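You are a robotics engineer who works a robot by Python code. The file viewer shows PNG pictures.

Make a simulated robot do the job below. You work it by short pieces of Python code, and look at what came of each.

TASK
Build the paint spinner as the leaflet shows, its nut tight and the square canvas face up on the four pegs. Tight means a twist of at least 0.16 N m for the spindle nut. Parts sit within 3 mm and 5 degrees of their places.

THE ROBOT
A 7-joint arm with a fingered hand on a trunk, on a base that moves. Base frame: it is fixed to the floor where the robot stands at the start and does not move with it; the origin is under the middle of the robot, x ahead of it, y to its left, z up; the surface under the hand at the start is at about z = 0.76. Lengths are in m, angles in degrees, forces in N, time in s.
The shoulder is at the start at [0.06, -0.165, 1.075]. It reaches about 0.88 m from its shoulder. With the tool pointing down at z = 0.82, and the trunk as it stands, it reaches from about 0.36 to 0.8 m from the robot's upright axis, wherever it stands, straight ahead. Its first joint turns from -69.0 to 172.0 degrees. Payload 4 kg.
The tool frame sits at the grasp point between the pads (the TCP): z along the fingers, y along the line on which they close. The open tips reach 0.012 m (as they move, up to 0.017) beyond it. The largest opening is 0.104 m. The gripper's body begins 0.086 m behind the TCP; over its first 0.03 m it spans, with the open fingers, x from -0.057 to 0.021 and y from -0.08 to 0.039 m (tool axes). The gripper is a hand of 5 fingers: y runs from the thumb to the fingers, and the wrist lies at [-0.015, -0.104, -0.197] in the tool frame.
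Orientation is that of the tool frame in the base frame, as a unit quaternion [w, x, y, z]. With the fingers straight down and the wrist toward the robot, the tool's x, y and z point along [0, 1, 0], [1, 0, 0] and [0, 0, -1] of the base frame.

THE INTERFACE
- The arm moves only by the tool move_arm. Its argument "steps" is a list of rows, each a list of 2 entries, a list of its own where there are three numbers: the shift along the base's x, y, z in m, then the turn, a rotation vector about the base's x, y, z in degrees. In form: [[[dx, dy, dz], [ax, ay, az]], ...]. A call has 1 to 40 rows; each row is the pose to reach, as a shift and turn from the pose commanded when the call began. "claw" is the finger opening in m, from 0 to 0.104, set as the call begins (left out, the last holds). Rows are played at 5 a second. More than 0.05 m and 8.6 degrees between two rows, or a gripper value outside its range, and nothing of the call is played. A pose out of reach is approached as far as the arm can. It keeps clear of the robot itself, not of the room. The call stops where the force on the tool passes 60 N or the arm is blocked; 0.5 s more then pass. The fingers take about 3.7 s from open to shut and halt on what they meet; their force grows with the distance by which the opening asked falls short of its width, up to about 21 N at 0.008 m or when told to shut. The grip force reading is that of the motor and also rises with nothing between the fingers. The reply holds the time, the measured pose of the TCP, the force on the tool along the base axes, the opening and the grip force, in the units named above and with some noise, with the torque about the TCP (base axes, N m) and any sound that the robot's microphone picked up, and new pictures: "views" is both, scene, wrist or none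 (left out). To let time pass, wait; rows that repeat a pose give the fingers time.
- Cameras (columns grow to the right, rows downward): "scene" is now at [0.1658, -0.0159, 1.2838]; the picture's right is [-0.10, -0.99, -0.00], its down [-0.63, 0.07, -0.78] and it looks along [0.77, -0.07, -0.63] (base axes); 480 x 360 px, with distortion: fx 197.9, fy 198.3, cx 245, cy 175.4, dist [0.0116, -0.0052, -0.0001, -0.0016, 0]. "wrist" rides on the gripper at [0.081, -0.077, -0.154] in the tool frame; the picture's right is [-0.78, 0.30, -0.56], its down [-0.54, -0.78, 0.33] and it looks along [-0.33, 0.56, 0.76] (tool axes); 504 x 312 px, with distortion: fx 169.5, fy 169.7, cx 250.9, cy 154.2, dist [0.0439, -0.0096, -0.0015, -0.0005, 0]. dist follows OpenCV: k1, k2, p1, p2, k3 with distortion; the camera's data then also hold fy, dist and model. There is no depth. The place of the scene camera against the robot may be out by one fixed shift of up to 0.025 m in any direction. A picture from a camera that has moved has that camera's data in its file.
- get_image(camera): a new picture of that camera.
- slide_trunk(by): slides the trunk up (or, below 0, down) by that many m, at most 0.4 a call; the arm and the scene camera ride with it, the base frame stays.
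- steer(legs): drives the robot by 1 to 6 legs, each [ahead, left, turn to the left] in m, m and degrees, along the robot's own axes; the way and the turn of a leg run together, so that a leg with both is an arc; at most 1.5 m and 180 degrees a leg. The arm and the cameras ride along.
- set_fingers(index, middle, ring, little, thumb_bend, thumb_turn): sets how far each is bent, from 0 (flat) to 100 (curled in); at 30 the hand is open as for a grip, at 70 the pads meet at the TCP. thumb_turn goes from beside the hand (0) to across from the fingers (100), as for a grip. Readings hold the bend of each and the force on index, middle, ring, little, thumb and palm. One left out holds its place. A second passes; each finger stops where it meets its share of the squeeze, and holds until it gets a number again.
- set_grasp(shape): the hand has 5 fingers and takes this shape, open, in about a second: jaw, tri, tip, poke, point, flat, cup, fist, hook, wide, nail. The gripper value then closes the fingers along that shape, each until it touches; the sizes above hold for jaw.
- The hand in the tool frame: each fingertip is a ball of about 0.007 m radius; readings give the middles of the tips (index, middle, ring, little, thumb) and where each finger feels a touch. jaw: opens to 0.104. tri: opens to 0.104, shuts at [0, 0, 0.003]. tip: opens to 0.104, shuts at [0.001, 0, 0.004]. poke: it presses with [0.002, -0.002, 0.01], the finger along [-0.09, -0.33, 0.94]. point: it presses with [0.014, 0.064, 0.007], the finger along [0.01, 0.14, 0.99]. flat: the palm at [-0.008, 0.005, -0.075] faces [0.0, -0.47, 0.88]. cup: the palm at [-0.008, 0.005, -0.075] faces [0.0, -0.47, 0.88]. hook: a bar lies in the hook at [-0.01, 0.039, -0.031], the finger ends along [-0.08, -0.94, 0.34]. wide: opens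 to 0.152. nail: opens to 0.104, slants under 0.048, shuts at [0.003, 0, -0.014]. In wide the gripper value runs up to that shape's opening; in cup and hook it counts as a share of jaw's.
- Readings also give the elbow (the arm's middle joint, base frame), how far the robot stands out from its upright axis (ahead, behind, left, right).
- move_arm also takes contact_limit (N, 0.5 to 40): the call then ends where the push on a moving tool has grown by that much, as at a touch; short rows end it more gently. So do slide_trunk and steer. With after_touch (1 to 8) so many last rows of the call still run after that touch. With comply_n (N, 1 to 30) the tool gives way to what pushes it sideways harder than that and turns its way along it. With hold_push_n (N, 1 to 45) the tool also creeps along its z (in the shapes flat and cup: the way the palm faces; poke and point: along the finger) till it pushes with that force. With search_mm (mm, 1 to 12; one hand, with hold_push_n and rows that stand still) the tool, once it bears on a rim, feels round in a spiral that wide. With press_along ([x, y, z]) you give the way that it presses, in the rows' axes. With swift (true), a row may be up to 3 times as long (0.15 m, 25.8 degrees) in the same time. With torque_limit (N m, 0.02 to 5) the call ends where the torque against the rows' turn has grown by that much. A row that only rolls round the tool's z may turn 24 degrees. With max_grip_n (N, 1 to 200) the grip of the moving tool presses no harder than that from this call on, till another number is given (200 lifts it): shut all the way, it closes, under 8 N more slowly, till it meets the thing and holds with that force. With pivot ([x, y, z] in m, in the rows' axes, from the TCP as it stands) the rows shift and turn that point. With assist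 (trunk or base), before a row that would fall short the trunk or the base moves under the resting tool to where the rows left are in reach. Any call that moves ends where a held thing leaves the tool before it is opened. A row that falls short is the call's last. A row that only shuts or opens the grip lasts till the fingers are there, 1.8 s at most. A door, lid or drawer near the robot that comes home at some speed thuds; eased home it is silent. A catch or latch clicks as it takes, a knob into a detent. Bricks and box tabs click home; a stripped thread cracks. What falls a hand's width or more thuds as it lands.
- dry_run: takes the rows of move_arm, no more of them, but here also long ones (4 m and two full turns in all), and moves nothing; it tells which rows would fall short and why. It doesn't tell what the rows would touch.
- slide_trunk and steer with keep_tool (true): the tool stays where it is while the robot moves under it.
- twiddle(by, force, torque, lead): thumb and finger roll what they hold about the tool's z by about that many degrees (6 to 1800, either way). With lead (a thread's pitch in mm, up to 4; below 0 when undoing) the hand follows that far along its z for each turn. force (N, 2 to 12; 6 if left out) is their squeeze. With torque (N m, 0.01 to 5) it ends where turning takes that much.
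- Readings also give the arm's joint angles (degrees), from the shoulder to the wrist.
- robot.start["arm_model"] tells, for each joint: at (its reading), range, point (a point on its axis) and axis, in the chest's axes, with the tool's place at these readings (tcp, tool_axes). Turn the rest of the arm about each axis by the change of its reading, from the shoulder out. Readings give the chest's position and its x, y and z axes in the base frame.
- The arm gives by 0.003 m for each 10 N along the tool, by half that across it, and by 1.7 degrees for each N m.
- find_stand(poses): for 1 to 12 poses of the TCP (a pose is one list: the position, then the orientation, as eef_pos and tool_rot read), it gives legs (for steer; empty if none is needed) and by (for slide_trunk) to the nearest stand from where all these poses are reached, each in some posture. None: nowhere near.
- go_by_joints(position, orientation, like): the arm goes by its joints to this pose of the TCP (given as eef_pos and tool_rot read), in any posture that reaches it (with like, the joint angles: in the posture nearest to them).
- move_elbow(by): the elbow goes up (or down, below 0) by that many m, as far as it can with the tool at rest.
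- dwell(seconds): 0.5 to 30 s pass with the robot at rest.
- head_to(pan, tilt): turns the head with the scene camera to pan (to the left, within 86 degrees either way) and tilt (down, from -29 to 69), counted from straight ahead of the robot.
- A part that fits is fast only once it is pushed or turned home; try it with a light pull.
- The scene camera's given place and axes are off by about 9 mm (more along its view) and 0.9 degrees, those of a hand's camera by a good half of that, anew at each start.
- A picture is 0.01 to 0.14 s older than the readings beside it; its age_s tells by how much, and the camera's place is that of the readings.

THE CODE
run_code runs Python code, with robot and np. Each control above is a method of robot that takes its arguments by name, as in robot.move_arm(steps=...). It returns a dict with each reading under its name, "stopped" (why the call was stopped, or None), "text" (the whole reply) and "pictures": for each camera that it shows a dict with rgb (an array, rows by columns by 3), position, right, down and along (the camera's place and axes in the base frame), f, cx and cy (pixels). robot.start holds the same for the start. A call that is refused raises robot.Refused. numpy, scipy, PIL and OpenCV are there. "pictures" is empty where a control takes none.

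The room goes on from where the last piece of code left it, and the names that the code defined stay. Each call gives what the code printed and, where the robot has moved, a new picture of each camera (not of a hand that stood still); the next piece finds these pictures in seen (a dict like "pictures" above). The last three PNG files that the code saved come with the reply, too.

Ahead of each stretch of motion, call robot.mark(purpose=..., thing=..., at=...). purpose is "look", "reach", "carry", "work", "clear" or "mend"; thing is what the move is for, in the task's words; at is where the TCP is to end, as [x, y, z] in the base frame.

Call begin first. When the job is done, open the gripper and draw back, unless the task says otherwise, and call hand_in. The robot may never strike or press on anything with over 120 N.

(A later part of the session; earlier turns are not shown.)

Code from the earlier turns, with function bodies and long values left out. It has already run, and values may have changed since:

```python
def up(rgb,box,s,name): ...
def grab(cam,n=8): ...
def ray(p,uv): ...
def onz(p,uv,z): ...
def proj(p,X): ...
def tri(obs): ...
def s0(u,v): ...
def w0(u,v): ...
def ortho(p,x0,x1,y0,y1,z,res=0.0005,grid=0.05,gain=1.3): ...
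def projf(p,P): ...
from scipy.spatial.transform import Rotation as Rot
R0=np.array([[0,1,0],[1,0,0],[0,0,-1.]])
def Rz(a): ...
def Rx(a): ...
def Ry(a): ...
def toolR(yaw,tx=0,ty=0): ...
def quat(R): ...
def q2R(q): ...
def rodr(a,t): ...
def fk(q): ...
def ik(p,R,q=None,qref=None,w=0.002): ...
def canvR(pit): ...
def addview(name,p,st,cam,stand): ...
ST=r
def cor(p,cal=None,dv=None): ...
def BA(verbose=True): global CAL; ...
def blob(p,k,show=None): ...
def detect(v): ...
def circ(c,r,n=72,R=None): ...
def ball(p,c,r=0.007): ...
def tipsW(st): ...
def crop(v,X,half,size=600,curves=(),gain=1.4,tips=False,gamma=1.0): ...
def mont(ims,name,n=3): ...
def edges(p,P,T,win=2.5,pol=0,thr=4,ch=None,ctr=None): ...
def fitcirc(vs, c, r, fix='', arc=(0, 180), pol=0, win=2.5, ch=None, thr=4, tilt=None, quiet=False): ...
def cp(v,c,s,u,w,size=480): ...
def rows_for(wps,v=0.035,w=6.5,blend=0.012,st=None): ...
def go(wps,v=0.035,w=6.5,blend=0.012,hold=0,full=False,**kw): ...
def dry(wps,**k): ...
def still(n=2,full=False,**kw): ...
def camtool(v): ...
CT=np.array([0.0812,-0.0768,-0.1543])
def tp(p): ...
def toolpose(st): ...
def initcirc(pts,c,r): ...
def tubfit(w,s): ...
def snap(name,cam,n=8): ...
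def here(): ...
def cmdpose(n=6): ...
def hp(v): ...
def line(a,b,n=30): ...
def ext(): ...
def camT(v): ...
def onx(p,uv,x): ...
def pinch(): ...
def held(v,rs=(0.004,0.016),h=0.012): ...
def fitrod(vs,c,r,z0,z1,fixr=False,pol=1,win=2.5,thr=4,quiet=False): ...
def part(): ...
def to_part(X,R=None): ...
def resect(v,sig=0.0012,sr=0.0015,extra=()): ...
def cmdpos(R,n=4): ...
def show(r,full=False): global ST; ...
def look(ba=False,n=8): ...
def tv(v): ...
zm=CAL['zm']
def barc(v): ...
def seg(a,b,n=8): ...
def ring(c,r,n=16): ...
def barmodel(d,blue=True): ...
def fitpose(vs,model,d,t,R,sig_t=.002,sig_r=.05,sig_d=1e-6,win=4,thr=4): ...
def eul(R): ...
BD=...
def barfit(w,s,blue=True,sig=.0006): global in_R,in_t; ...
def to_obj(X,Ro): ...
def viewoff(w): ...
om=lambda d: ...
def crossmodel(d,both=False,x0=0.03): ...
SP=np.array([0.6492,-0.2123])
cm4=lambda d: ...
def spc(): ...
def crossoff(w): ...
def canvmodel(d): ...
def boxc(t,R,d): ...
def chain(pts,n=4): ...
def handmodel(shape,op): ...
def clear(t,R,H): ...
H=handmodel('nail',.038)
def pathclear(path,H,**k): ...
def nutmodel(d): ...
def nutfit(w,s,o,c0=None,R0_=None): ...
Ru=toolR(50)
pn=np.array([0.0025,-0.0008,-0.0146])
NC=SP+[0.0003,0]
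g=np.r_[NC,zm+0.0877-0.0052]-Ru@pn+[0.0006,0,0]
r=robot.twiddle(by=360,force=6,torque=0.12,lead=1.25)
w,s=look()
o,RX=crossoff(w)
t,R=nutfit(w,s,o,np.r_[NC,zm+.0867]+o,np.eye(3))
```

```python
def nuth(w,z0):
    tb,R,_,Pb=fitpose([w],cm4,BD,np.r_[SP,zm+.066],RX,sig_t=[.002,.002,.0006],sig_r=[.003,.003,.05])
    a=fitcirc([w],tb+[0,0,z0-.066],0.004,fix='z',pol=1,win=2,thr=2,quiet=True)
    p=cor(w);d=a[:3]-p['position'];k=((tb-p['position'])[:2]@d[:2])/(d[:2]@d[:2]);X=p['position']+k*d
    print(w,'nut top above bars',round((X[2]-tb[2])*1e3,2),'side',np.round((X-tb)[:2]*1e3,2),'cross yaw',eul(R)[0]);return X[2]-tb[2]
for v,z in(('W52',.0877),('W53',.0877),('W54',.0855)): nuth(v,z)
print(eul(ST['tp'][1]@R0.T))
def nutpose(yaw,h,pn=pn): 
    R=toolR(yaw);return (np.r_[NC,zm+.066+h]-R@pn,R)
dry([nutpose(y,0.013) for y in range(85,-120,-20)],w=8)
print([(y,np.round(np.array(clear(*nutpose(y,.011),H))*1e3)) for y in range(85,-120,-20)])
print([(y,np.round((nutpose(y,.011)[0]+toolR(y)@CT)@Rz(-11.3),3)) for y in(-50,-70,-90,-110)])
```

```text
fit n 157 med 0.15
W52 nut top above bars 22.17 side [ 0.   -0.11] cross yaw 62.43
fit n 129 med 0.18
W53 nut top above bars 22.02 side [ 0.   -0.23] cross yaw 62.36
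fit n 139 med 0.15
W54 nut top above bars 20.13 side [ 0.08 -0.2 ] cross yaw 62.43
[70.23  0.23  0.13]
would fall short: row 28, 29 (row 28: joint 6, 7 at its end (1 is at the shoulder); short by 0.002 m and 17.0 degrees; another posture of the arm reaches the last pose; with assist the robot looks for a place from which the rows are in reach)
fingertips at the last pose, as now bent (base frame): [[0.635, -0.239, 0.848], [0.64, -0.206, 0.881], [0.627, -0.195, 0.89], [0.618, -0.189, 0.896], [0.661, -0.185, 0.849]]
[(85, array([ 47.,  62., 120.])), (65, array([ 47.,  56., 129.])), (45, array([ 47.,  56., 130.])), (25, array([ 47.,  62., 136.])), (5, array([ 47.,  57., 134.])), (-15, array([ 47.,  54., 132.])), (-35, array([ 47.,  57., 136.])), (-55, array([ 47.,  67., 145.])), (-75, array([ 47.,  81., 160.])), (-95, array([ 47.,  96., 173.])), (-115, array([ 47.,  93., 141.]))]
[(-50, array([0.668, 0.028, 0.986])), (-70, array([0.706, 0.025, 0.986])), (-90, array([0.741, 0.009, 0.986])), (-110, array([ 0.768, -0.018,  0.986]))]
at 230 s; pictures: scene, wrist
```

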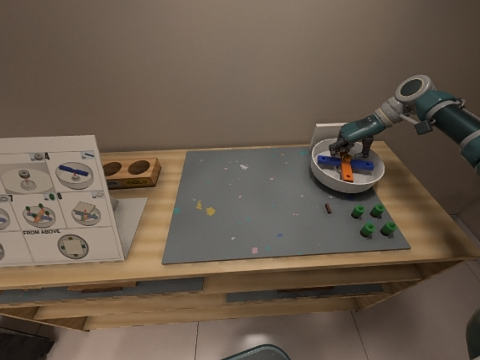

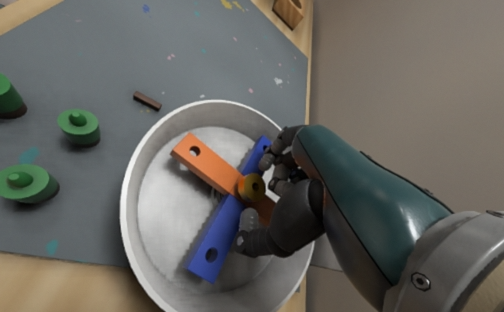

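```python
def arc(y0,y1,h0,h1,step=8.0):
    p0,R_0=ST['tp'];n=int(np.ceil(abs(y1-y0)/step))+1;k=np.arange(n);sp=np.minimum(1,np.minimum(k+1,n-k)/2);u=np.cumsum(sp)/sp.sum()
    rows=[]
    for a in u:
        t,R=nutpose(y0+(y1-y0)*a,h0+(h1-h0)*a);t=t+EO
        rows.append([(t-p0).tolist(),Rot.from_matrix(R@R_0.T).as_rotvec(degrees=True).tolist()])
    return rows
EO=np.array([0.0003,0,0])
def yawnow(): return eul(ST['tp'][1]@R0.T)[0]
hn=0.0201
t,R=nutpose(70,hn-0.0058)
go([(t+EO,R)],v=0.004,claw=0.036)
still(1,claw=0.0,max_grip_n=8)
show(robot.move_arm(steps=arc(70,-70,hn-0.0058,hn-0.0064),torque_limit=0.10),True);print(yawnow())
w,s=look();hn=nuth(w,.066+hn-.0006)
mont([crop(w,np.r_[SP,zm+.085],40,700,spc(),1.6,tips=True)],'a.png')
```

```text
CMD [ 0.6523 -0.2127  0.8351] meas-cmd [0.4 0.1 0.1] wrist_force: [-0.6, 0.7, 0.1] | torque: [0.02, 0.01, 0.0] | width: 0.035 | grip_force: 0.1 | finger forces: [0.0, 0.1, 0.1, 0.0, 0.0, 0.0] | joint angles: [68.4, 70.0, -63.8, 62.1, 117.4, -85.1, -80.6]
CMD [ 0.6523 -0.212   0.8349] meas-cmd [ 0.6 -0.3  0.4] wrist_force: [1.0, 0.7, 1.0] | mean force: [0.27, 0.55, 0.25] | torque: [0.0, 0.06, 0.03] | width: 0.0234 | grip_force: 3.8 | finger forces: [3.7, 0.0, 0.0, 0.0, 3.1, 0.0] | touch: [[0.0016, 0.0128, -0.0142], -, -, -, [0.0043, -0.0148, -0.0145]] | joint angles: [68.4, 70.0, -63.8, 62.1, 117.4, -85.1, -80.6]
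CMD [ 0.6476 -0.2142  0.8347] meas-cmd [-1.6  1.6  0. ] wrist_force: [-3.9, 1.3, -0.1] | torque: [-0.04, -0.08, 0.04] | width: 0.0213 | grip_force: 8.3 | shape: nail | bend: [72.0, 100.0, 100.0, 100.0, 50.0, 100.0] | finger forces: [7.0, 0.1, 0.1, 0.1, 10.5, 0.0] | fingertips: [[0.0036, 0.0175, -0.0132], [-0.0087, -0.0014, -0.0595], [-0.0244, -0.0035, -0.065], [-0.0367, -0.0052, -0.0699], [0.0009, -0.0188, -0.0153]] | touch: [[0.0046, 0.0135, -0.0139], -, -, -, [0.002, -0.0143, -0.015]] | joint angles: [67.8, 73.1, -69.3, 101.3, 46.7, -94.7, 95.0] | joints allow a turn about the tool's z of: [100.0, -230.0] | stands out: [0.552, 0.24, 0.24, 0.557]
-69.86
views 55 [0, 21] true-cmd [-1.6  1.6  0. ]
fit n 150 med 0.14
W55 nut top above bars 20.46 side [-0.34  0.18] cross yaw 62.03
at 237 s; pictures: scene, wrist, a.png
```

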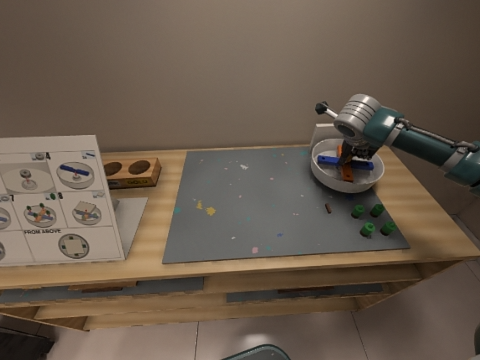

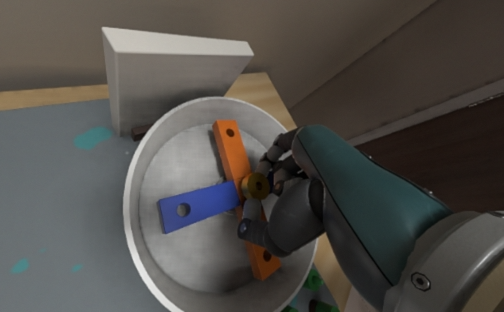

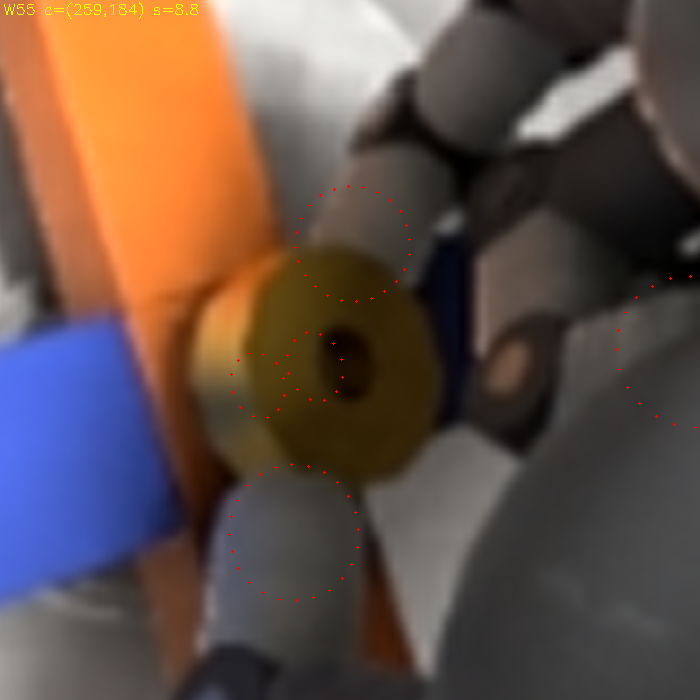

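```python
crossoff(w)
def eo(y): return np.array([np.interp(y,[-70,70],[-0.0011,0.0005]),np.interp(y,[-70,70],[0.0009,0.0003]),0])
def arc(y0,y1,h0,h1,step=8.0):
    p0,R_0=ST['tp'];n=int(np.ceil(abs(y1-y0)/step))+1;k=np.arange(n);sp=np.minimum(1,np.minimum(k+1,n-k)/2);u=np.cumsum(sp)/sp.sum()
    rows=[]
    for a in u:
        y=y0+(y1-y0)*a;t,R=nutpose(y,h0+(h1-h0)*a);t=t+eo(y)
        rows.append([(t-p0).tolist(),Rot.from_matrix(R@R_0.T).as_rotvec(degrees=True).tolist()])
    return rows
def stroke(hn,grip=7,tl=0.10):
    still(1,claw=0.035)
    show(robot.move_arm(steps=arc(yawnow(),70,hn-0.0058,hn-0.0058)))
    w,s=look(n=5);h=nuth(w,.066+hn);crossoff(w)
    still(1,claw=0.0,max_grip_n=grip)
    show(robot.move_arm(steps=arc(70,-70,hn-0.0058,hn-0.0063),torque_limit=tl));print('yaw',yawnow())
    return h
hn=stroke(0.0196)
if ST['stopped'] is None: hn=stroke(hn-0.0005)
```

```text
fit n 150 med 0.14
cross off [ 0.6  2.  -0.3] [62.03 -0.12  0.17]
CMD [ 0.6476 -0.2143  0.8346] meas-cmd [-2.   1.8  0.1] wrist_force: [-0.2, 0.8, -0.3] | mean force: [-1.04, 0.25, 0.31] | torque: [-0.01, -0.01, -0.02] | width: 0.036 | grip_force: 0.1 | finger forces: [0.1, 0.1, 0.1, 0.0, 0.0, 0.0] | joint angles: [67.8, 73.1, -69.2, 101.4, 46.8, -94.9, 95.1]
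CMD [ 0.6531 -0.2119  0.8346] meas-cmd [-1.  -0.4  1. ] wrist_force: [0.2, -0.3, -0.5] | torque: [0.05, 0.0, 0.02] | width: 0.036 | grip_force: 0.0 | finger forces: [0.1, 0.1, 0.0, 0.0, 0.1, 0.0] | joint angles: [68.4, 70.5, -64.2, 62.9, 117.7, -84.4, -80.7]
views 56 [12, 21] true-cmd [-1.2 -0.8  1.4]
fit n 131 med 0.13
W56 nut top above bars 19.6 side [ 0.1  -0.25] cross yaw 62.38
fit n 131 med 0.13
cross off [ 1.  -0.3  0.5] [62.38  0.01  0.2 ]
CMD [ 0.6531 -0.2118  0.8348] meas-cmd [ 0.5 -1.1  0.6] wrist_force: [0.9, -0.7, 0.1] | mean force: [0.31, 0.06, 0.35] | torque: [0.02, 0.05, 0.04] | width: 0.0231 | grip_force: 7.1 | finger forces: [6.0, 0.1, 0.0, 0.0, 6.2, 0.0] | touch: [[0.004, 0.0137, -0.0132], -, -, -, [0.0022, -0.0153, -0.0146]] | joint angles: [68.4, 70.4, -64.2, 62.7, 117.6, -84.5, -80.7]
CMD [ 0.6462 -0.2131  0.8339] meas-cmd [ 0.2  0.2 -0.3] wrist_force: [3.4, 0.7, 1.5] | torque: [-0.02, 0.03, 0.03] | width: 0.0214 | grip_force: 7.5 | finger forces: [6.8, 0.0, 0.0, 0.0, 5.5, 0.1] | touch: [[0.0022, 0.0139, -0.0143], -, -, -, [0.0035, -0.0131, -0.0154]] | joint angles: [65.7, 73.0, -66.9, 101.6, 46.3, -94.9, 95.0]
yaw -70.03
CMD [ 0.6459 -0.2132  0.8338] meas-cmd [ 0.3 -0.6  0.4] wrist_force: [-0.1, 0.1, 0.1] | mean force: [1.16, 0.3, 0.39] | torque: [-0.01, 0.01, 0.02] | width: 0.0354 | grip_force: 0.1 | finger forces: [0.0, 0.1, 0.1, 0.1, 0.1, 0.0] | joint angles: [65.7, 73.1, -66.9, 101.6, 46.4, -94.8, 94.7]
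CMD [ 0.6531 -0.212   0.8343] meas-cmd [-0.2  0.3  0.7] wrist_force: [0.0, 0.2, 0.6] | torque: [0.02, -0.02, 0.0] | width: 0.0354 | grip_force: 0.0 | finger forces: [0.0, 0.1, 0.0, 0.1, 0.0, 0.0] | joint angles: [67.5, 70.0, -62.8, 62.2, 117.3, -85.2, -81.1]
views 57 [12, 22] true-cmd [-1.1 -0.3  0.6]
fit n 134 med 0.15
W57 nut top above bars 19.23 side [ 0.02 -0.05] cross yaw 62.36
fit n 134 med 0.15
cross off [ 0.7 -0.3  0.3] [62.36 -0.04  0.21]
CMD [ 0.6528 -0.212   0.8344] meas-cmd [0.3 0.4 0.3] wrist_force: [-0.5, -0.3, 0.4] | mean force: [0.4, 0.1, 0.44] | torque: [0.01, -0.01, -0.04] | width: 0.0204 | grip_force: 7.1 | finger forces: [6.4, 0.1, 0.0, 0.0, 6.5, 0.0] | touch: [[0.0024, 0.0122, -0.0137], -, -, -, [0.0024, -0.0139, -0.0149]] | joint angles: [67.6, 70.0, -62.9, 62.2, 117.2, -85.2, -80.9]
CMD [ 0.6465 -0.2129  0.8333] meas-cmd [0.4 0.5 0.1] wrist_force: [1.7, 1.0, 1.4] | torque: [-0.01, 0.02, 0.01] | width: 0.02 | grip_force: 7.3 | finger forces: [8.2, 0.0, 0.0, 0.0, 7.9, 0.1] | touch: [[0.0026, 0.0124, -0.0143], -, -, -, [0.0029, -0.0124, -0.0158]] | joint angles: [68.9, 73.3, -70.5, 101.3, 47.5, -94.3, 95.3]
yaw -69.92
at 260 s; pictures: scene, wrist
```

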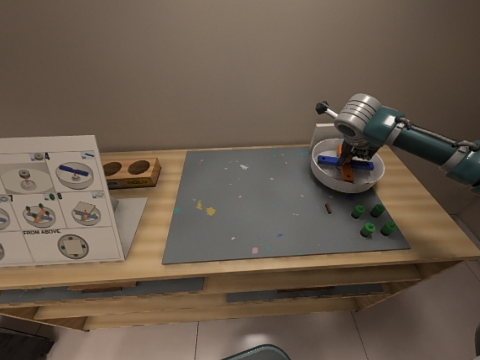

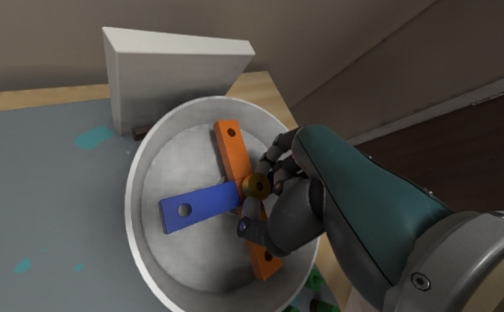

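```python
def eo(y): return np.array([np.interp(y,[-70,70],[-0.0005,0.0005]),np.interp(y,[-70,70],[0.0010,0.0003]),0.0002])
for i in range(5):
    hp_=hn;hn=stroke(hn-0.0005)
    if ST['stopped'] is not None or hp_-hn<0.0001: break
```

```text
CMD [ 0.6463 -0.2129  0.8333] meas-cmd [-1.3 -0.2  0.4] wrist_force: [-0.7, 0.2, 0.6] | mean force: [1.08, 0.44, 0.54] | torque: [-0.03, -0.02, 0.0] | width: 0.0347 | grip_force: 0.0 | finger forces: [0.0, 0.1, 0.1, 0.0, 0.1, 0.1] | joint angles: [68.9, 73.3, -70.6, 101.3, 47.5, -94.3, 95.2]
CMD [ 0.6527 -0.2128  0.8338] meas-cmd [-0.1  0.3 -0.4] wrist_force: [-0.3, 0.3, -1.0] | torque: [0.01, 0.0, 0.04] | width: 0.0347 | grip_force: 0.0 | finger forces: [0.0, 0.1, 0.0, 0.0, 0.0, 0.0] | joint angles: [70.0, 70.2, -66.6, 61.8, 118.7, -84.5, -81.6]
views 58 [12, 21] true-cmd [ 0.3 -0.2  0.5]
fit n 132 med 0.14
W58 nut top above bars 18.67 side [ 0.06 -0.16] cross yaw 62.35
fit n 132 med 0.14
cross off [ 0.7 -0.3  0.2] [62.35 -0.05  0.15]
CMD [ 0.653  -0.2126  0.834 ] meas-cmd [ 0.2 -0.  -0.4] wrist_force: [0.9, 0.7, 0.3] | mean force: [0.77, 0.41, 0.07] | torque: [-0.03, -0.02, -0.01] | width: 0.0221 | grip_force: 6.7 | finger forces: [5.7, 0.0, 0.0, 0.1, 5.3, 0.1] | touch: [[0.0036, 0.0127, -0.0134], -, -, -, [0.0025, -0.0128, -0.0157]] | joint angles: [70.0, 70.2, -66.6, 61.9, 118.6, -84.4, -81.4]
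CMD [ 0.6467 -0.2129  0.8336] meas-cmd [-0.3  0.4 -0.4] wrist_force: [-1.0, -0.5, -0.4] | torque: [0.01, 0.03, 0.06] | width: 0.0207 | grip_force: 7.3 | finger forces: [7.4, 0.0, 0.0, 0.0, 6.9, 0.1] | touch: [[0.0027, 0.0133, -0.014], -, -, -, [0.0032, -0.0137, -0.015]] | joint angles: [68.2, 73.1, -70.0, 101.6, 46.6, -94.7, 95.7]
yaw -70.01
CMD [ 0.6465 -0.2129  0.8335] meas-cmd [ 0.2  0.7 -0.2] wrist_force: [0.2, 0.6, 0.0] | mean force: [-0.34, -0.41, -0.29] | torque: [-0.01, -0.03, -0.04] | width: 0.036 | grip_force: 0.1 | finger forces: [0.0, 0.1, 0.0, 0.0, 0.1, 0.1] | joint angles: [68.2, 73.0, -70.0, 101.5, 46.7, -94.7, 95.6]
CMD [ 0.6531 -0.2119  0.8332] meas-cmd [ 0.8 -0.1  1.1] wrist_force: [-0.1, -0.3, 0.1] | torque: [-0.03, 0.04, 0.0] | width: 0.036 | grip_force: 0.0 | finger forces: [0.0, 0.0, 0.1, 0.0, 0.1, 0.0] | joint angles: [69.4, 70.0, -65.7, 62.2, 117.8, -84.6, -81.0]
views 59 [12, 21] true-cmd [-0.1 -0.1  1.3]
fit n 132 med 0.13
W59 nut top above bars 18.26 side [-0.2  0.5] cross yaw 62.35
fit n 132 med 0.13
cross off [ 0.7 -0.3  0.6] [62.35 -0.04  0.17]
CMD [ 0.653  -0.2119  0.8333] meas-cmd [ 0.4 -0.7  0.5] wrist_force: [1.9, -1.8, 0.6] | mean force: [0.5, -0.19, 0.17] | torque: [0.03, 0.04, 0.0] | width: 0.0212 | grip_force: 7.2 | finger forces: [6.4, 0.1, 0.0, 0.1, 7.3, 0.1] | touch: [[0.0028, 0.0121, -0.0136], -, -, -, [0.0004, -0.0144, -0.0152]] | joint angles: [69.3, 70.2, -65.6, 62.4, 117.8, -84.4, -80.7]
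CMD [ 0.6467 -0.2128  0.8329] meas-cmd [ 0.3 -0.1  0.6] wrist_force: [-2.1, -1.0, 0.3] | torque: [-0.01, 0.0, 0.04] | width: 0.0211 | grip_force: 7.2 | finger forces: [5.9, 0.1, 0.0, 0.0, 6.7, 0.1] | touch: [[0.0035, 0.0129, -0.0145], -, -, -, [0.0021, -0.0132, -0.0151]] | joint angles: [68.7, 73.0, -70.6, 101.4, 46.7, -94.7, 95.8]
yaw -70.16
CMD [ 0.6466 -0.2131  0.8329] meas-cmd [0.4 0.  0.7] wrist_force: [-0.5, -0.1, 0.5] | mean force: [-0.08, 0.2, -0.2] | torque: [-0.02, -0.03, 0.0] | width: 0.0354 | grip_force: 0.1 | finger forces: [0.0, 0.1, 0.0, 0.1, 0.0, 0.0] | joint angles: [68.7, 73.0, -70.6, 101.4, 46.7, -94.7, 95.6]
CMD [ 0.6529 -0.2118  0.8332] meas-cmd [ 0.8 -0.4  0.3] wrist_force: [-0.5, 0.2, -0.1] | torque: [0.0, -0.01, -0.03] | width: 0.0354 | grip_force: 0.0 | finger forces: [0.1, 0.0, 0.0, 0.0, 0.1, 0.0] | joint angles: [70.0, 70.2, -66.7, 61.9, 118.8, -84.5, -81.5]
views 60 [12, 22] true-cmd [ 0.1 -0.8  0.8]
fit n 131 med 0.13
W60 nut top above bars 17.86 side [ 0.07 -0.16] cross yaw 62.42
fit n 131 med 0.13
cross off [ 0.9 -0.3  0.5] [62.42 -0.05  0.19]
CMD [ 0.6533 -0.2117  0.8327] meas-cmd [ 0.2 -0.4  0.8] wrist_force: [1.0, 0.0, 0.0] | mean force: [0.23, 0.13, 0.0] | torque: [0.01, 0.04, -0.02] | width: 0.0208 | grip_force: 6.9 | finger forces: [6.9, 0.1, 0.0, 0.0, 7.2, 0.0] | touch: [[0.0026, 0.0119, -0.013], -, -, -, [0.0017, -0.0139, -0.0151]] | joint angles: [70.0, 70.2, -66.7, 62.0, 118.7, -84.5, -81.4]
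CMD [ 0.6464 -0.2131  0.8326] meas-cmd [-0.   0.   1.4] wrist_force: [-0.8, -0.5, 0.7] | torque: [-0.04, 0.02, 0.02] | width: 0.0207 | grip_force: 7.0 | finger forces: [7.9, 0.0, 0.0, 0.0, 7.6, 0.0] | touch: [[0.003, 0.0136, -0.0144], -, -, -, [0.0017, -0.0126, -0.015]] | joint angles: [69.2, 73.2, -71.1, 101.2, 47.4, -94.2, 95.7]
yaw -70.09
CMD [ 0.6465 -0.213   0.8329] meas-cmd [-0.1 -0.   1. ] wrist_force: [0.3, -0.3, 0.1] | mean force: [0.0, -0.1, 0.15] | torque: [0.02, -0.01, -0.01] | width: 0.0346 | grip_force: 0.1 | finger forces: [0.0, 0.0, 0.1, 0.0, 0.1, 0.0] | joint angles: [69.2, 73.2, -71.2, 101.2, 47.4, -94.2, 95.6]
CMD [ 0.6527 -0.2119  0.8325] meas-cmd [0.3 0.4 0.4] wrist_force: [0.4, 0.8, 1.0] | torque: [0.02, -0.01, -0.02] | width: 0.0346 | grip_force: 0.0 | finger forces: [0.0, 0.1, 0.0, 0.1, 0.0, 0.0] | joint angles: [69.5, 70.1, -66.3, 61.8, 118.8, -84.3, -81.6]
views 61 [12, 21] true-cmd [ 0.2 -0.5  0.8]
fit n 131 med 0.13
W61 nut top above bars 17.29 side [ 0.05 -0.12] cross yaw 62.37
fit n 131 med 0.13
cross off [ 0.8 -0.3  0.5] [62.37 -0.03  0.2 ]
CMD [ 0.6528 -0.212   0.8325] meas-cmd [-0.1 -0.   0.2] wrist_force: [0.8, -0.1, 0.6] | mean force: [0.14, -0.11, 0.15] | torque: [0.0, -0.01, -0.03] | width: 0.0214 | grip_force: 4.9 | finger forces: [4.4, 0.0, 0.0, 0.1, 4.3, 0.1] | touch: [[0.0035, 0.0125, -0.014], -, -, -, [0.0006, -0.0144, -0.0151]] | joint angles: [69.5, 70.1, -66.3, 61.8, 118.8, -84.3, -81.4]
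CMD [ 0.6506 -0.2148  0.8327] meas-cmd [-0.2  0.3 -0.3] wrist_force: [0.2, -0.6, -0.5] | torque: [0.0, -0.02, 0.11] | width: 0.02 | grip_force: 7.2 | finger forces: [8.4, 0.0, 0.1, 0.0, 8.4, 0.1] | touch: [[0.0019, 0.0133, -0.0135], -, -, -, [0.0017, -0.0131, -0.0146]] | joint angles: [63.1, 86.5, -68.1, 95.7, 84.3, -48.5, 6.2] | stopped in row 10: the torque grew by the amount asked; the commanded pose is now the measured one
yaw 4.26
at 304 s; pictures: scene, wrist
```

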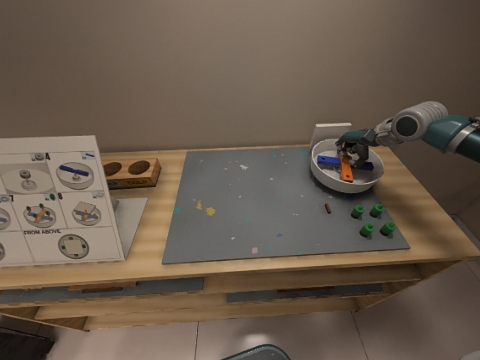

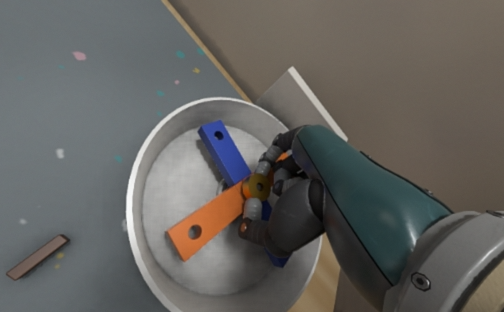

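```python
w,s=look();nuth(w,.083);crossoff(w)
still(2,claw=0.0,max_grip_n=15)
def twist(deg,n,**kw):
    R=ST['tp'][1];r=robot.move_arm(steps=[[[0,0,0],[0,0,-deg*(i+1)/n]] for i in range(n)],pivot=(R@pn).tolist(),**kw);show(r);print('yaw',yawnow());return r
r=twist(24,12,torque_limit=0.10)
r=robot.dwell(seconds=0.5);show(r,True)
w,s=look();nuth(w,.083);crossoff(w)
mont([crop(w,np.r_[SP,zm+.08],40,700,[],1.6,tips=True)],'a.png')
```

```text
views 62 [7, 21] true-cmd [-0.1  0.6 -0.3]
fit n 127 med 0.12
W62 nut top above bars 17.19 side [-0.44 -0.45] cross yaw 62.42
fit n 127 med 0.12
cross off [ 0.8  0.6 -0.3] [62.42 -0.02  0.3 ]
CMD [ 0.6505 -0.2148  0.8327] meas-cmd [ 0.1 -0.1 -0.4] wrist_force: [0.3, 0.2, 0.1] | mean force: [0.36, -0.36, 0.01] | torque: [0.01, -0.01, 0.06] | width: 0.0194 | grip_force: 14.9 | finger forces: [14.5, 0.0, 0.0, 0.1, 13.8, 0.0] | touch: [[0.0029, 0.0121, -0.0138], -, -, -, [0.0019, -0.0137, -0.0152]] | joint angles: [63.1, 86.5, -68.1, 95.7, 84.3, -48.6, 6.1]
CMD [ 0.6503 -0.2145  0.833 ] meas-cmd [-0.6  0.3 -0.4] wrist_force: [-1.3, 0.2, 0.3] | torque: [0.04, -0.01, 0.19] | width: 0.0187 | grip_force: 14.7 | finger forces: [15.9, 0.0, 0.1, 0.0, 16.6, 0.1] | touch: [[0.0025, 0.0126, -0.0133], -, -, -, [0.0028, -0.0138, -0.0148]] | joint angles: [62.9, 86.6, -67.9, 98.1, 76.7, -49.9, 18.6] | stopped in row 5: the torque grew by the amount asked; the commanded pose is now the measured one
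yaw -2.92
CMD [ 0.6503 -0.2145  0.833 ] meas-cmd [-0.6  0.4 -0.4] wrist_force: [-0.8, -1.1, -0.2] | mean force: [-0.41, -0.81, 0.11] | torque: [0.04, 0.0, 0.19] | width: 0.0187 | grip_force: 14.7 | shape: nail | bend: [72.0, 100.0, 100.0, 100.0, 50.0, 100.0] | finger forces: [16.0, 0.0, 0.1, 0.1, 16.8, 0.0] | fingertips: [[0.0031, 0.0159, -0.0132], [-0.0078, -0.0021, -0.0575], [-0.0246, -0.0036, -0.0653], [-0.0369, -0.0055, -0.0701], [0.0014, -0.0197, -0.0146]] | touch: [[0.0016, 0.0116, -0.0132], -, -, -, [0.002, -0.0141, -0.0152]] | joint angles: [62.9, 86.6, -67.9, 98.1, 76.7, -49.9, 18.6] | stands out: [0.58, 0.24, 0.24, 0.566]
views 63 [6, 21] true-cmd [ 0.2  0.2 -0.4]
fit n 116 med 0.11
W63 nut top above bars 17.33 side [-0.38 -0.3 ] cross yaw 62.35
fit n 116 med 0.11
cross off [ 0.7  0.5 -0.5] [62.35 -0.05  0.28]
at 307 s; pictures: scene, wrist, a.png
```

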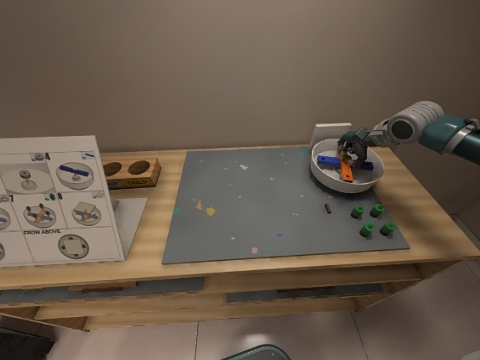

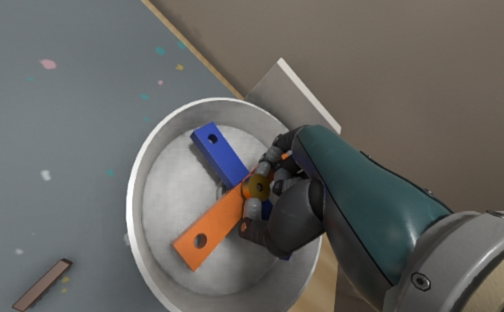

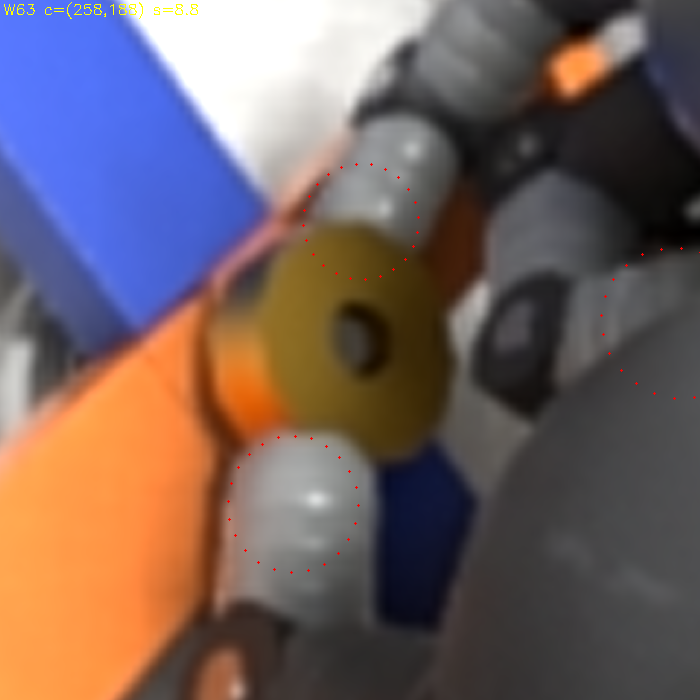

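```python
R=ST['tp'][1]
r=robot.move_arm(steps=[[[0,0,0],[0,0,-a]] for a in(1,2,3,3.5,3.5,3.5)],pivot=(R@pn).tolist());show(r);print(yawnow())
# pegs, from pictures already taken
vsP=['W6','W7','W9','W1','W54','S38']
PG=[]
for c in((0.498,-0.165),(0.487,-0.222),(0.443,-0.153),(0.432,-0.208)):
    f=fitcirc(vsP[:4],np.r_[c,zm+.036],0.0125,win=5,thr=4);f=fitcirc(vsP[:5],f[:3],f[3],win=2,thr=4);PG.append(f);print(f[2]-zm)
cs=[circ(f[:3]-[0,0,d],f[3],24) for f in PG for d in(0,)]+[circ(np.r_[f[:2],zm],f[3],12) for f in PG]
mont([crop('W9',PG[2][:3],45,700,cs,1.6),crop('W9',PG[0][:3],30,700,cs,1.6),crop('W6',(72,215),75,700,cs,1.6),crop('S38',np.mean(PG,0)[:3],28,700,cs,1.8)],'a.png',2)
```

```text
CMD [ 0.6498 -0.2146  0.8329] meas-cmd [-0.2 -0.1  0.4] wrist_force: [-0.9, -0.8, 1.4] | mean force: [-1.02, -0.33, -0.08] | torque: [0.0, -0.03, 0.25] | width: 0.0187 | grip_force: 15.0 | finger forces: [16.5, 0.1, 0.1, 0.1, 17.6, 0.0] | touch: [[0.0029, 0.0123, -0.0133], -, -, -, [0.002, -0.0143, -0.0155]] | joint angles: [62.9, 86.4, -67.8, 99.1, 73.4, -51.1, 24.0]
-6.12
[ 0.5003 -0.1673  0.804   0.0119] n 258 med 0.12
[ 0.5003 -0.1673  0.8039  0.012 ] n 331 med 0.13
0.034560550253023625
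[ 0.4885 -0.2212  0.8043  0.012 ] n 269 med 0.11
[ 0.4887 -0.2212  0.804   0.012 ] n 324 med 0.16
0.034637731346306544
[ 0.4465 -0.1558  0.8043  0.012 ] n 273 med 0.16
[ 0.4465 -0.1558  0.8042  0.012 ] n 290 med 0.16
0.034827570614859416
[ 0.4348 -0.2096  0.8044  0.012 ] n 247 med 0.14
[ 0.4348 -0.2096  0.8044  0.012 ] n 247 med 0.14
0.035054341588037885
at 308 s; pictures: scene, wrist, a.png
```

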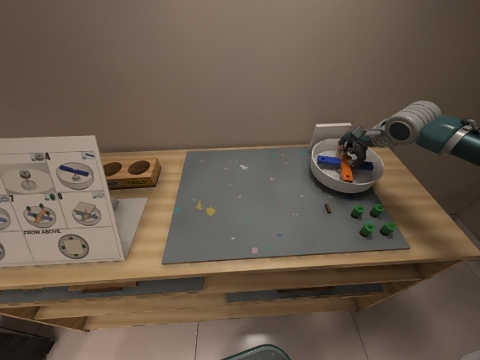

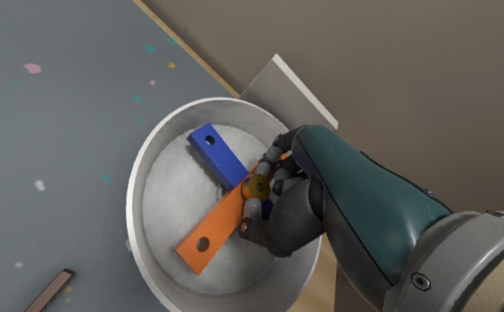

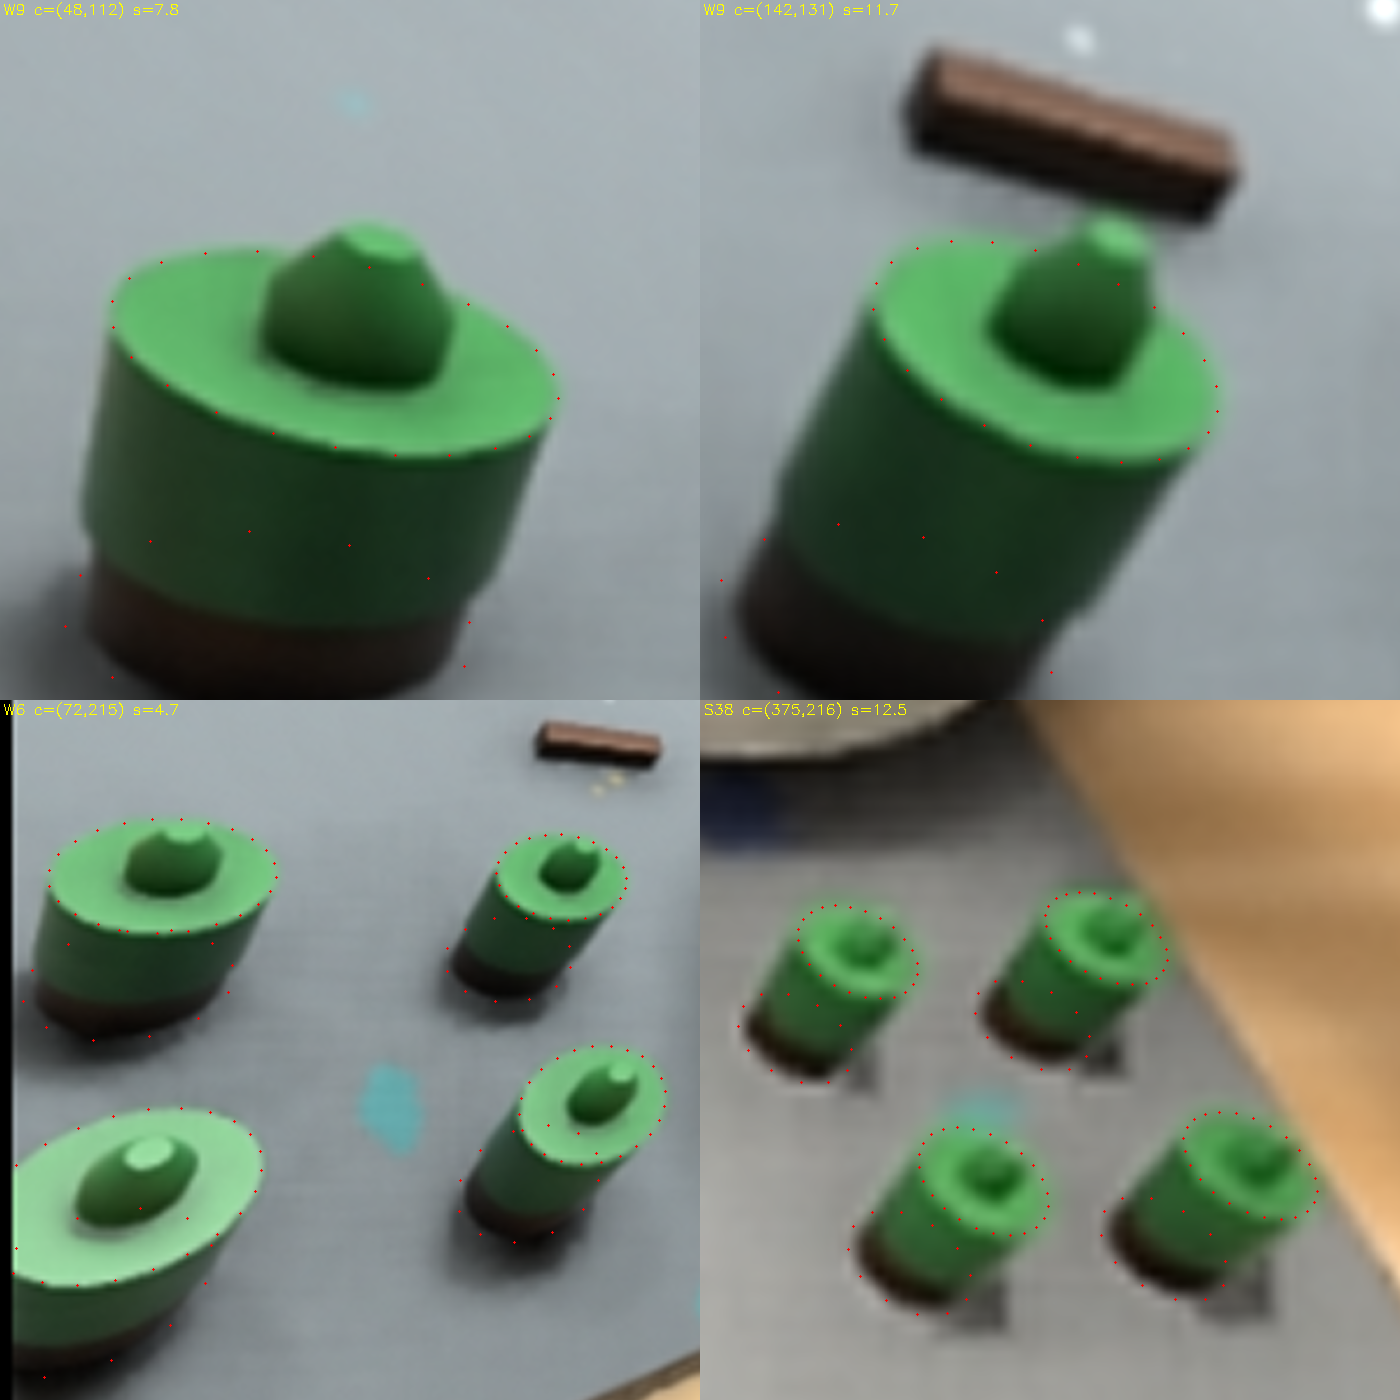

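```python
robot.mark(purpose="clear", thing="spindle nut", at=(ST['tp'][0]+[0,0,0.05]).tolist())
still(2,claw=0.035)
w,s=look();nuth(w,.083);o,RX=crossoff(w)
offs=[]
for v in('W43','W50','W53','W57','W60','W62','W63',w,'W55','W37'): offs.append(crossoff(v)[0])
CC=SP+np.mean(offs,0)[:2];print('centre',CC)
HA=[62.38+90*k for k in range(4)];HO=[np.r_[CC+0.066*Rz(a)[:2,0],zm+.066] for a in HA]
def cyld(P,r,c,R,z0,z1):
    a=np.maximum(np.linalg.norm(P[:,:2]-c[:2],axis=1)-R,0);b=np.maximum(np.maximum(P[:,2]-z1,z0-P[:,2]),0);return (np.hypot(a,b)-r).min()
def clear2(t,R,H,pegs):
    P=t+H[:,:3]@R.T;r=H[:,3];c=list(clear(t,R,H)[:2])+[cyld(P,r,CC,.014,zm,zm+.083)]
    c.append(min([1]+[min(cyld(P,r,p,.012,zm,p[2]),cyld(P,r,p,.005,zm,p[2]+.011)) for p in pegs]));return np.array(c)
H=handmodel('nail',.034)
for k in range(4):
    oth=[h+[0,0,.022] for j,h in enumerate(HO) if j!=k]
    for roll in(0,-10):
        print('hole',round(HA[k]),roll,[(y,np.round(clear2(HO[k]+[0,0,.012]-toolR(y,0,roll)@pn,toolR(y,0,roll),H,oth)*1e3).astype(int).tolist()) for y in(-30,-10,10,30,50,70)])
for k in range(4):
    oth=[p[:3] for j,p in enumerate(PG) if j!=k]
    print('peg',k,[(y,np.round(clear2(PG[k][:3]-[0,0,.010]-toolR(y)@pn,toolR(y),H,oth)[[0,3]]*1e3).astype(int).tolist()) for y in(-50,-30,-10,10,30,50,70)])
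```

```text
CMD [ 0.6498 -0.2141  0.8329] meas-cmd [-0.  -0.4  0.5] wrist_force: [-0.5, -0.5, -0.3] | mean force: [-0.12, -0.03, -0.02] | torque: [0.01, 0.01, 0.02] | width: 0.0363 | grip_force: 0.1 | finger forces: [0.0, 0.0, 0.0, 0.1, 0.0, 0.1] | joint angles: [62.9, 86.5, -67.7, 99.1, 73.2, -51.3, 24.6]
views 64 [6, 20] true-cmd [ 0.6 -0.9  0.3]
fit n 117 med 0.11
W64 nut top above bars 17.28 side [-0.38 -0.26] cross yaw 62.33
fit n 117 med 0.11
cross off [ 0.7  0.5 -0.3] [62.33 -0.02  0.3 ]
fit n 145 med 0.17
cross off [ 0.3 -0.2 -0. ] [62.34 -0.05  0.34]
fit n 166 med 0.13
cross off [ 0.3 -0.3  0. ] [62.43 -0.02  0.33]
fit n 129 med 0.18
cross off [ 0.4 -0.  -0.2] [62.37 -0.09  0.31]
fit n 134 med 0.15
cross off [ 0.7 -0.3  0.2] [62.37 -0.04  0.27]
fit n 131 med 0.13
cross off [ 0.9 -0.3  0.5] [62.43 -0.05  0.25]
fit n 127 med 0.11
cross off [ 0.8  0.6 -0.3] [62.41 -0.02  0.35]
fit n 116 med 0.11
cross off [ 0.7  0.5 -0.5] [62.34 -0.03  0.33]
fit n 114 med 0.1
cross off [ 0.7  0.5 -0.3] [62.3  -0.02  0.38]
fit n 150 med 0.15
cross off [ 0.6  2.  -0.3] [62.02 -0.11  0.19]
fit n 155 med 0.15
cross off [ 0.7 -0.2  0. ] [62.48 -0.07  0.33]
centre [ 0.6498 -0.2121]
hole 62 0 [(-30, [16, 38, 22, 37]), (-10, [16, 36, 23, 32]), (10, [9, 43, 28, 24]), (30, [6, 43, 12, 26]), (50, [4, 38, 0, 37]), (70, [3, 40, -1, 39])]
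hole 62 -10 [(-30, [15, 37, 30, 42]), (-10, [15, 37, 31, 34]), (10, [9, 47, 29, 24]), (30, [5, 49, 14, 25]), (50, [3, 46, 1, 35]), (70, [3, 49, -2, 41])]
hole 152 0 [(-30, [0, 119, 7, 37]), (-10, [0, 117, 11, 32]), (10, [2, 122, 18, 26]), (30, [5, 123, 17, 29]), (50, [12, 118, 21, 40]), (70, [21, 119, 22, 35])]
hole 152 -10 [(-30, [0, 118, 7, 42]), (-10, [0, 117, 12, 31]), (10, [2, 124, 23, 25]), (30, [4, 130, 24, 31]), (50, [10, 127, 28, 43]), (70, [19, 129, 30, 41])]
hole 242 0 [(-30, [19, 77, 47, 44]), (-10, [9, 72, 43, 35]), (10, [4, 76, 31, 26]), (30, [1, 83, 18, 29]), (50, [0, 74, 9, 40]), (70, [0, 74, 8, 35])]
hole 242 -10 [(-30, [20, 74, 47, 42]), (-10, [10, 71, 42, 31]), (10, [4, 78, 29, 25]), (30, [1, 88, 16, 31]), (50, [0, 82, 7, 43]), (70, [0, 83, 8, 37])]
hole 332 0 [(-30, [3, -8, -2, 44]), (-10, [4, -9, 3, 33]), (10, [6, -6, 17, 24]), (30, [10, -2, 32, 26]), (50, [18, -6, 43, 37]), (70, [13, -5, 47, 42])]
hole 332 -10 [(-30, [3, -9, -2, 42]), (-10, [4, -9, 1, 34]), (10, [7, -4, 15, 24]), (30, [11, 3, 31, 25]), (50, [19, 0, 43, 35]), (70, [14, 2, 47, 37])]
peg 0 [(-50, [3, 4]), (-30, [-6, -5]), (-10, [-7, -9]), (10, [1, -1]), (30, [-5, 8]), (50, [-10, 2]), (70, [-5, -9])]
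peg 1 [(-50, [22, 9]), (-30, [8, -5]), (-10, [-1, -9]), (10, [-2, -1]), (30, [6, 15]), (50, [0, 8]), (70, [-4, -3])]
peg 2 [(-50, [57, 3]), (-30, [48, 2]), (-10, [47, -5]), (10, [54, 4]), (30, [48, 5]), (50, [43, 2]), (70, [46, -9])]
peg 3 [(-50, [71, 15]), (-30, [58, 2]), (-10, [51, -5]), (10, [52, 5]), (30, [59, 5]), (50, [50, 6]), (70, [47, -3])]
at 310 s; pictures: scene, wrist
```

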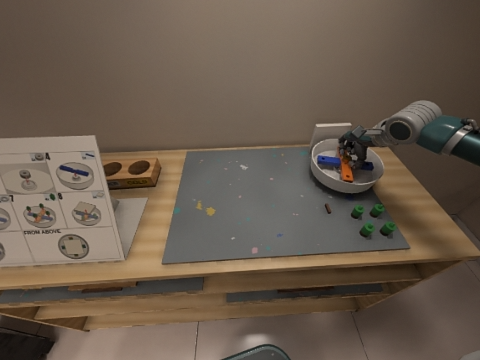

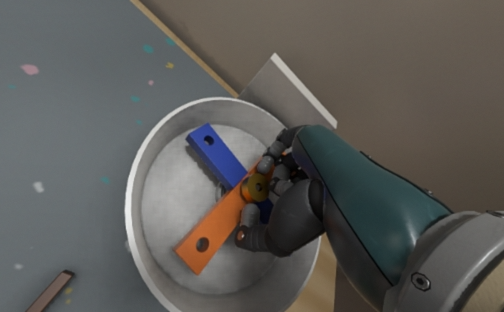

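```python
order=[3,2,1,0];holes=[3,0,2,1]
for i,(k,h) in enumerate(zip(order,holes)):
    oth=[PG[j][:3] for j in order[i+1:]];pl=[HO[j]+[0,0,.022] for j in holes[:i]]
    for roll in(0,-12,-25):
        f=lambda c,y,o:int(round(clear2(c-toolR(y,0,roll)@pn,toolR(y,0,roll),H,o).min()*1e3))
        print('peg',k,'roll',roll,[(y,f(PG[k][:3]-[0,0,.01],y,oth)) for y in range(-60,90,15)])
        print('   hole',round(HA[h]),[(y,f(HO[h]+[0,0,.012],y,pl)) for y in range(-60,90,15)])
def pegmodel(d):
    r,hp_,rp=d;S=[ring([0,0,0],r,36),ring([0,0,hp_],rp,10)]
    return np.vstack([s[0] for s in S]),np.vstack([s[1] for s in S])
t,R,PD,P=fitpose(['W6','W7','W9','W54'],pegmodel,[.012,.010,.002],PG[0][:3],np.eye(3),sig_t=.001,sig_r=.001,sig_d=[.0005,.003,.001],win=2);print(t,PD)
f=fitcirc(['W6','W7','W9'],PG[0][:3]-[0,0,.022],.012,fix='xyr',arc=(0,60),pol=-1,ch=(-1,1,0),win=3,thr=1.5);print('body',PG[0][2]-f[2])
```

```text
peg 3 roll 0 [(-60, 15), (-45, 11), (-30, 2), (-15, -5), (0, 0), (15, 8), (30, 5), (45, 4), (60, 2), (75, -5)]
   hole 332 [(-60, 6), (-45, -2), (-30, -8), (-15, -9), (0, -9), (15, -4), (30, -2), (45, -6), (60, -6), (75, -4)]
peg 3 roll -12 [(-60, 13), (-45, 8), (-30, -1), (-15, -5), (0, 2), (15, 9), (30, 11), (45, 8), (60, -1), (75, -5)]
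   hole 332 [(-60, 2), (-45, -6), (-30, -9), (-15, -9), (0, -7), (15, -1), (30, 4), (45, 2), (60, 2), (75, 5)]
peg 3 roll -25 [(-60, 8), (-45, 4), (-30, -6), (-15, -3), (0, 3), (15, 11), (30, 13), (45, 4), (60, -6), (75, -3)]
   hole 332 [(-60, -3), (-45, -9), (-30, -9), (-15, -9), (0, -6), (15, 2), (30, 12), (45, 13), (60, 14), (75, 13)]
peg 2 roll 0 [(-60, 13), (-45, 11), (-30, 2), (-15, -5), (0, 0), (15, 7), (30, 5), (45, 4), (60, 6), (75, 7)]
   hole 62 [(-60, 5), (-45, 9), (-30, 16), (-15, 18), (0, 12), (15, 8), (30, 6), (45, 2), (60, -2), (75, 0)]
peg 2 roll -12 [(-60, 13), (-45, 8), (-30, -1), (-15, -5), (0, 1), (15, 9), (30, 11), (45, 13), (60, 17), (75, 18)]
   hole 62 [(-60, 4), (-45, 8), (-30, 14), (-15, 16), (0, 11), (15, 7), (30, 5), (45, 4), (60, -2), (75, -1)]
peg 2 roll -25 [(-60, 13), (-45, 4), (-30, -6), (-15, -3), (0, 3), (15, 11), (30, 18), (45, 22), (60, 27), (75, 29)]
   hole 62 [(-60, 3), (-45, 6), (-30, 12), (-15, 14), (0, 9), (15, 6), (30, 4), (45, 3), (60, -2), (75, -2)]
peg 1 roll 0 [(-60, 15), (-45, 18), (-30, 8), (-15, 0), (0, -3), (15, -1), (30, 6), (45, 2), (60, -3), (75, -5)]
   hole 242 [(-60, 11), (-45, 16), (-30, 19), (-15, 11), (0, 6), (15, 4), (30, 1), (45, 0), (60, 0), (75, 0)]
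peg 1 roll -12 [(-60, 13), (-45, 10), (-30, 4), (-15, -2), (0, -3), (15, 1), (30, 10), (45, 8), (60, -1), (75, -5)]
   hole 242 [(-60, 12), (-45, 18), (-30, 21), (-15, 12), (0, 6), (15, 4), (30, 1), (45, 0), (60, 0), (75, 0)]
peg 1 roll -25 [(-60, 3), (-45, 1), (-30, 0), (-15, -4), (0, -2), (15, 4), (30, 13), (45, 4), (60, -6), (75, -3)]
   hole 242 [(-60, 13), (-45, 19), (-30, 22), (-15, 13), (0, 7), (15, 3), (30, 1), (45, 0), (60, 0), (75, 0)]
peg 0 roll 0 [(-60, 10), (-45, 0), (-30, -6), (-15, -8), (0, -4), (15, 0), (30, -5), (45, -9), (60, -9), (75, -3)]
   hole 152 [(-60, 1), (-45, 0), (-30, 0), (-15, 0), (0, 1), (15, 3), (30, 5), (45, 9), (60, 17), (75, 19)]
peg 0 roll -12 [(-60, 3), (-45, -4), (-30, -8), (-15, -7), (0, -1), (15, 7), (30, 2), (45, 0), (60, 2), (75, 7)]
   hole 152 [(-60, 1), (-45, 0), (-30, 0), (-15, 0), (0, 1), (15, 2), (30, 4), (45, 8), (60, 15), (75, 17)]
peg 0 roll -25 [(-60, -4), (-45, -7), (-30, -9), (-15, -6), (0, 2), (15, 12), (30, 9), (45, 9), (60, 12), (75, 17)]
   hole 152 [(-60, 1), (-45, 0), (-30, 0), (-15, 0), (0, 0), (15, 1), (30, 3), (45, 6), (60, 13), (75, 14)]
fit n 171 med 0.13
[ 0.5004 -0.1674  0.804 ] [0.012  0.0121 0.002 ]
[ 0.5003 -0.1673  0.7823  0.012 ] n 72 med 0.14
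body 0.021613714267543105
at 310 s; pictures: none, as the robot has not moved
```

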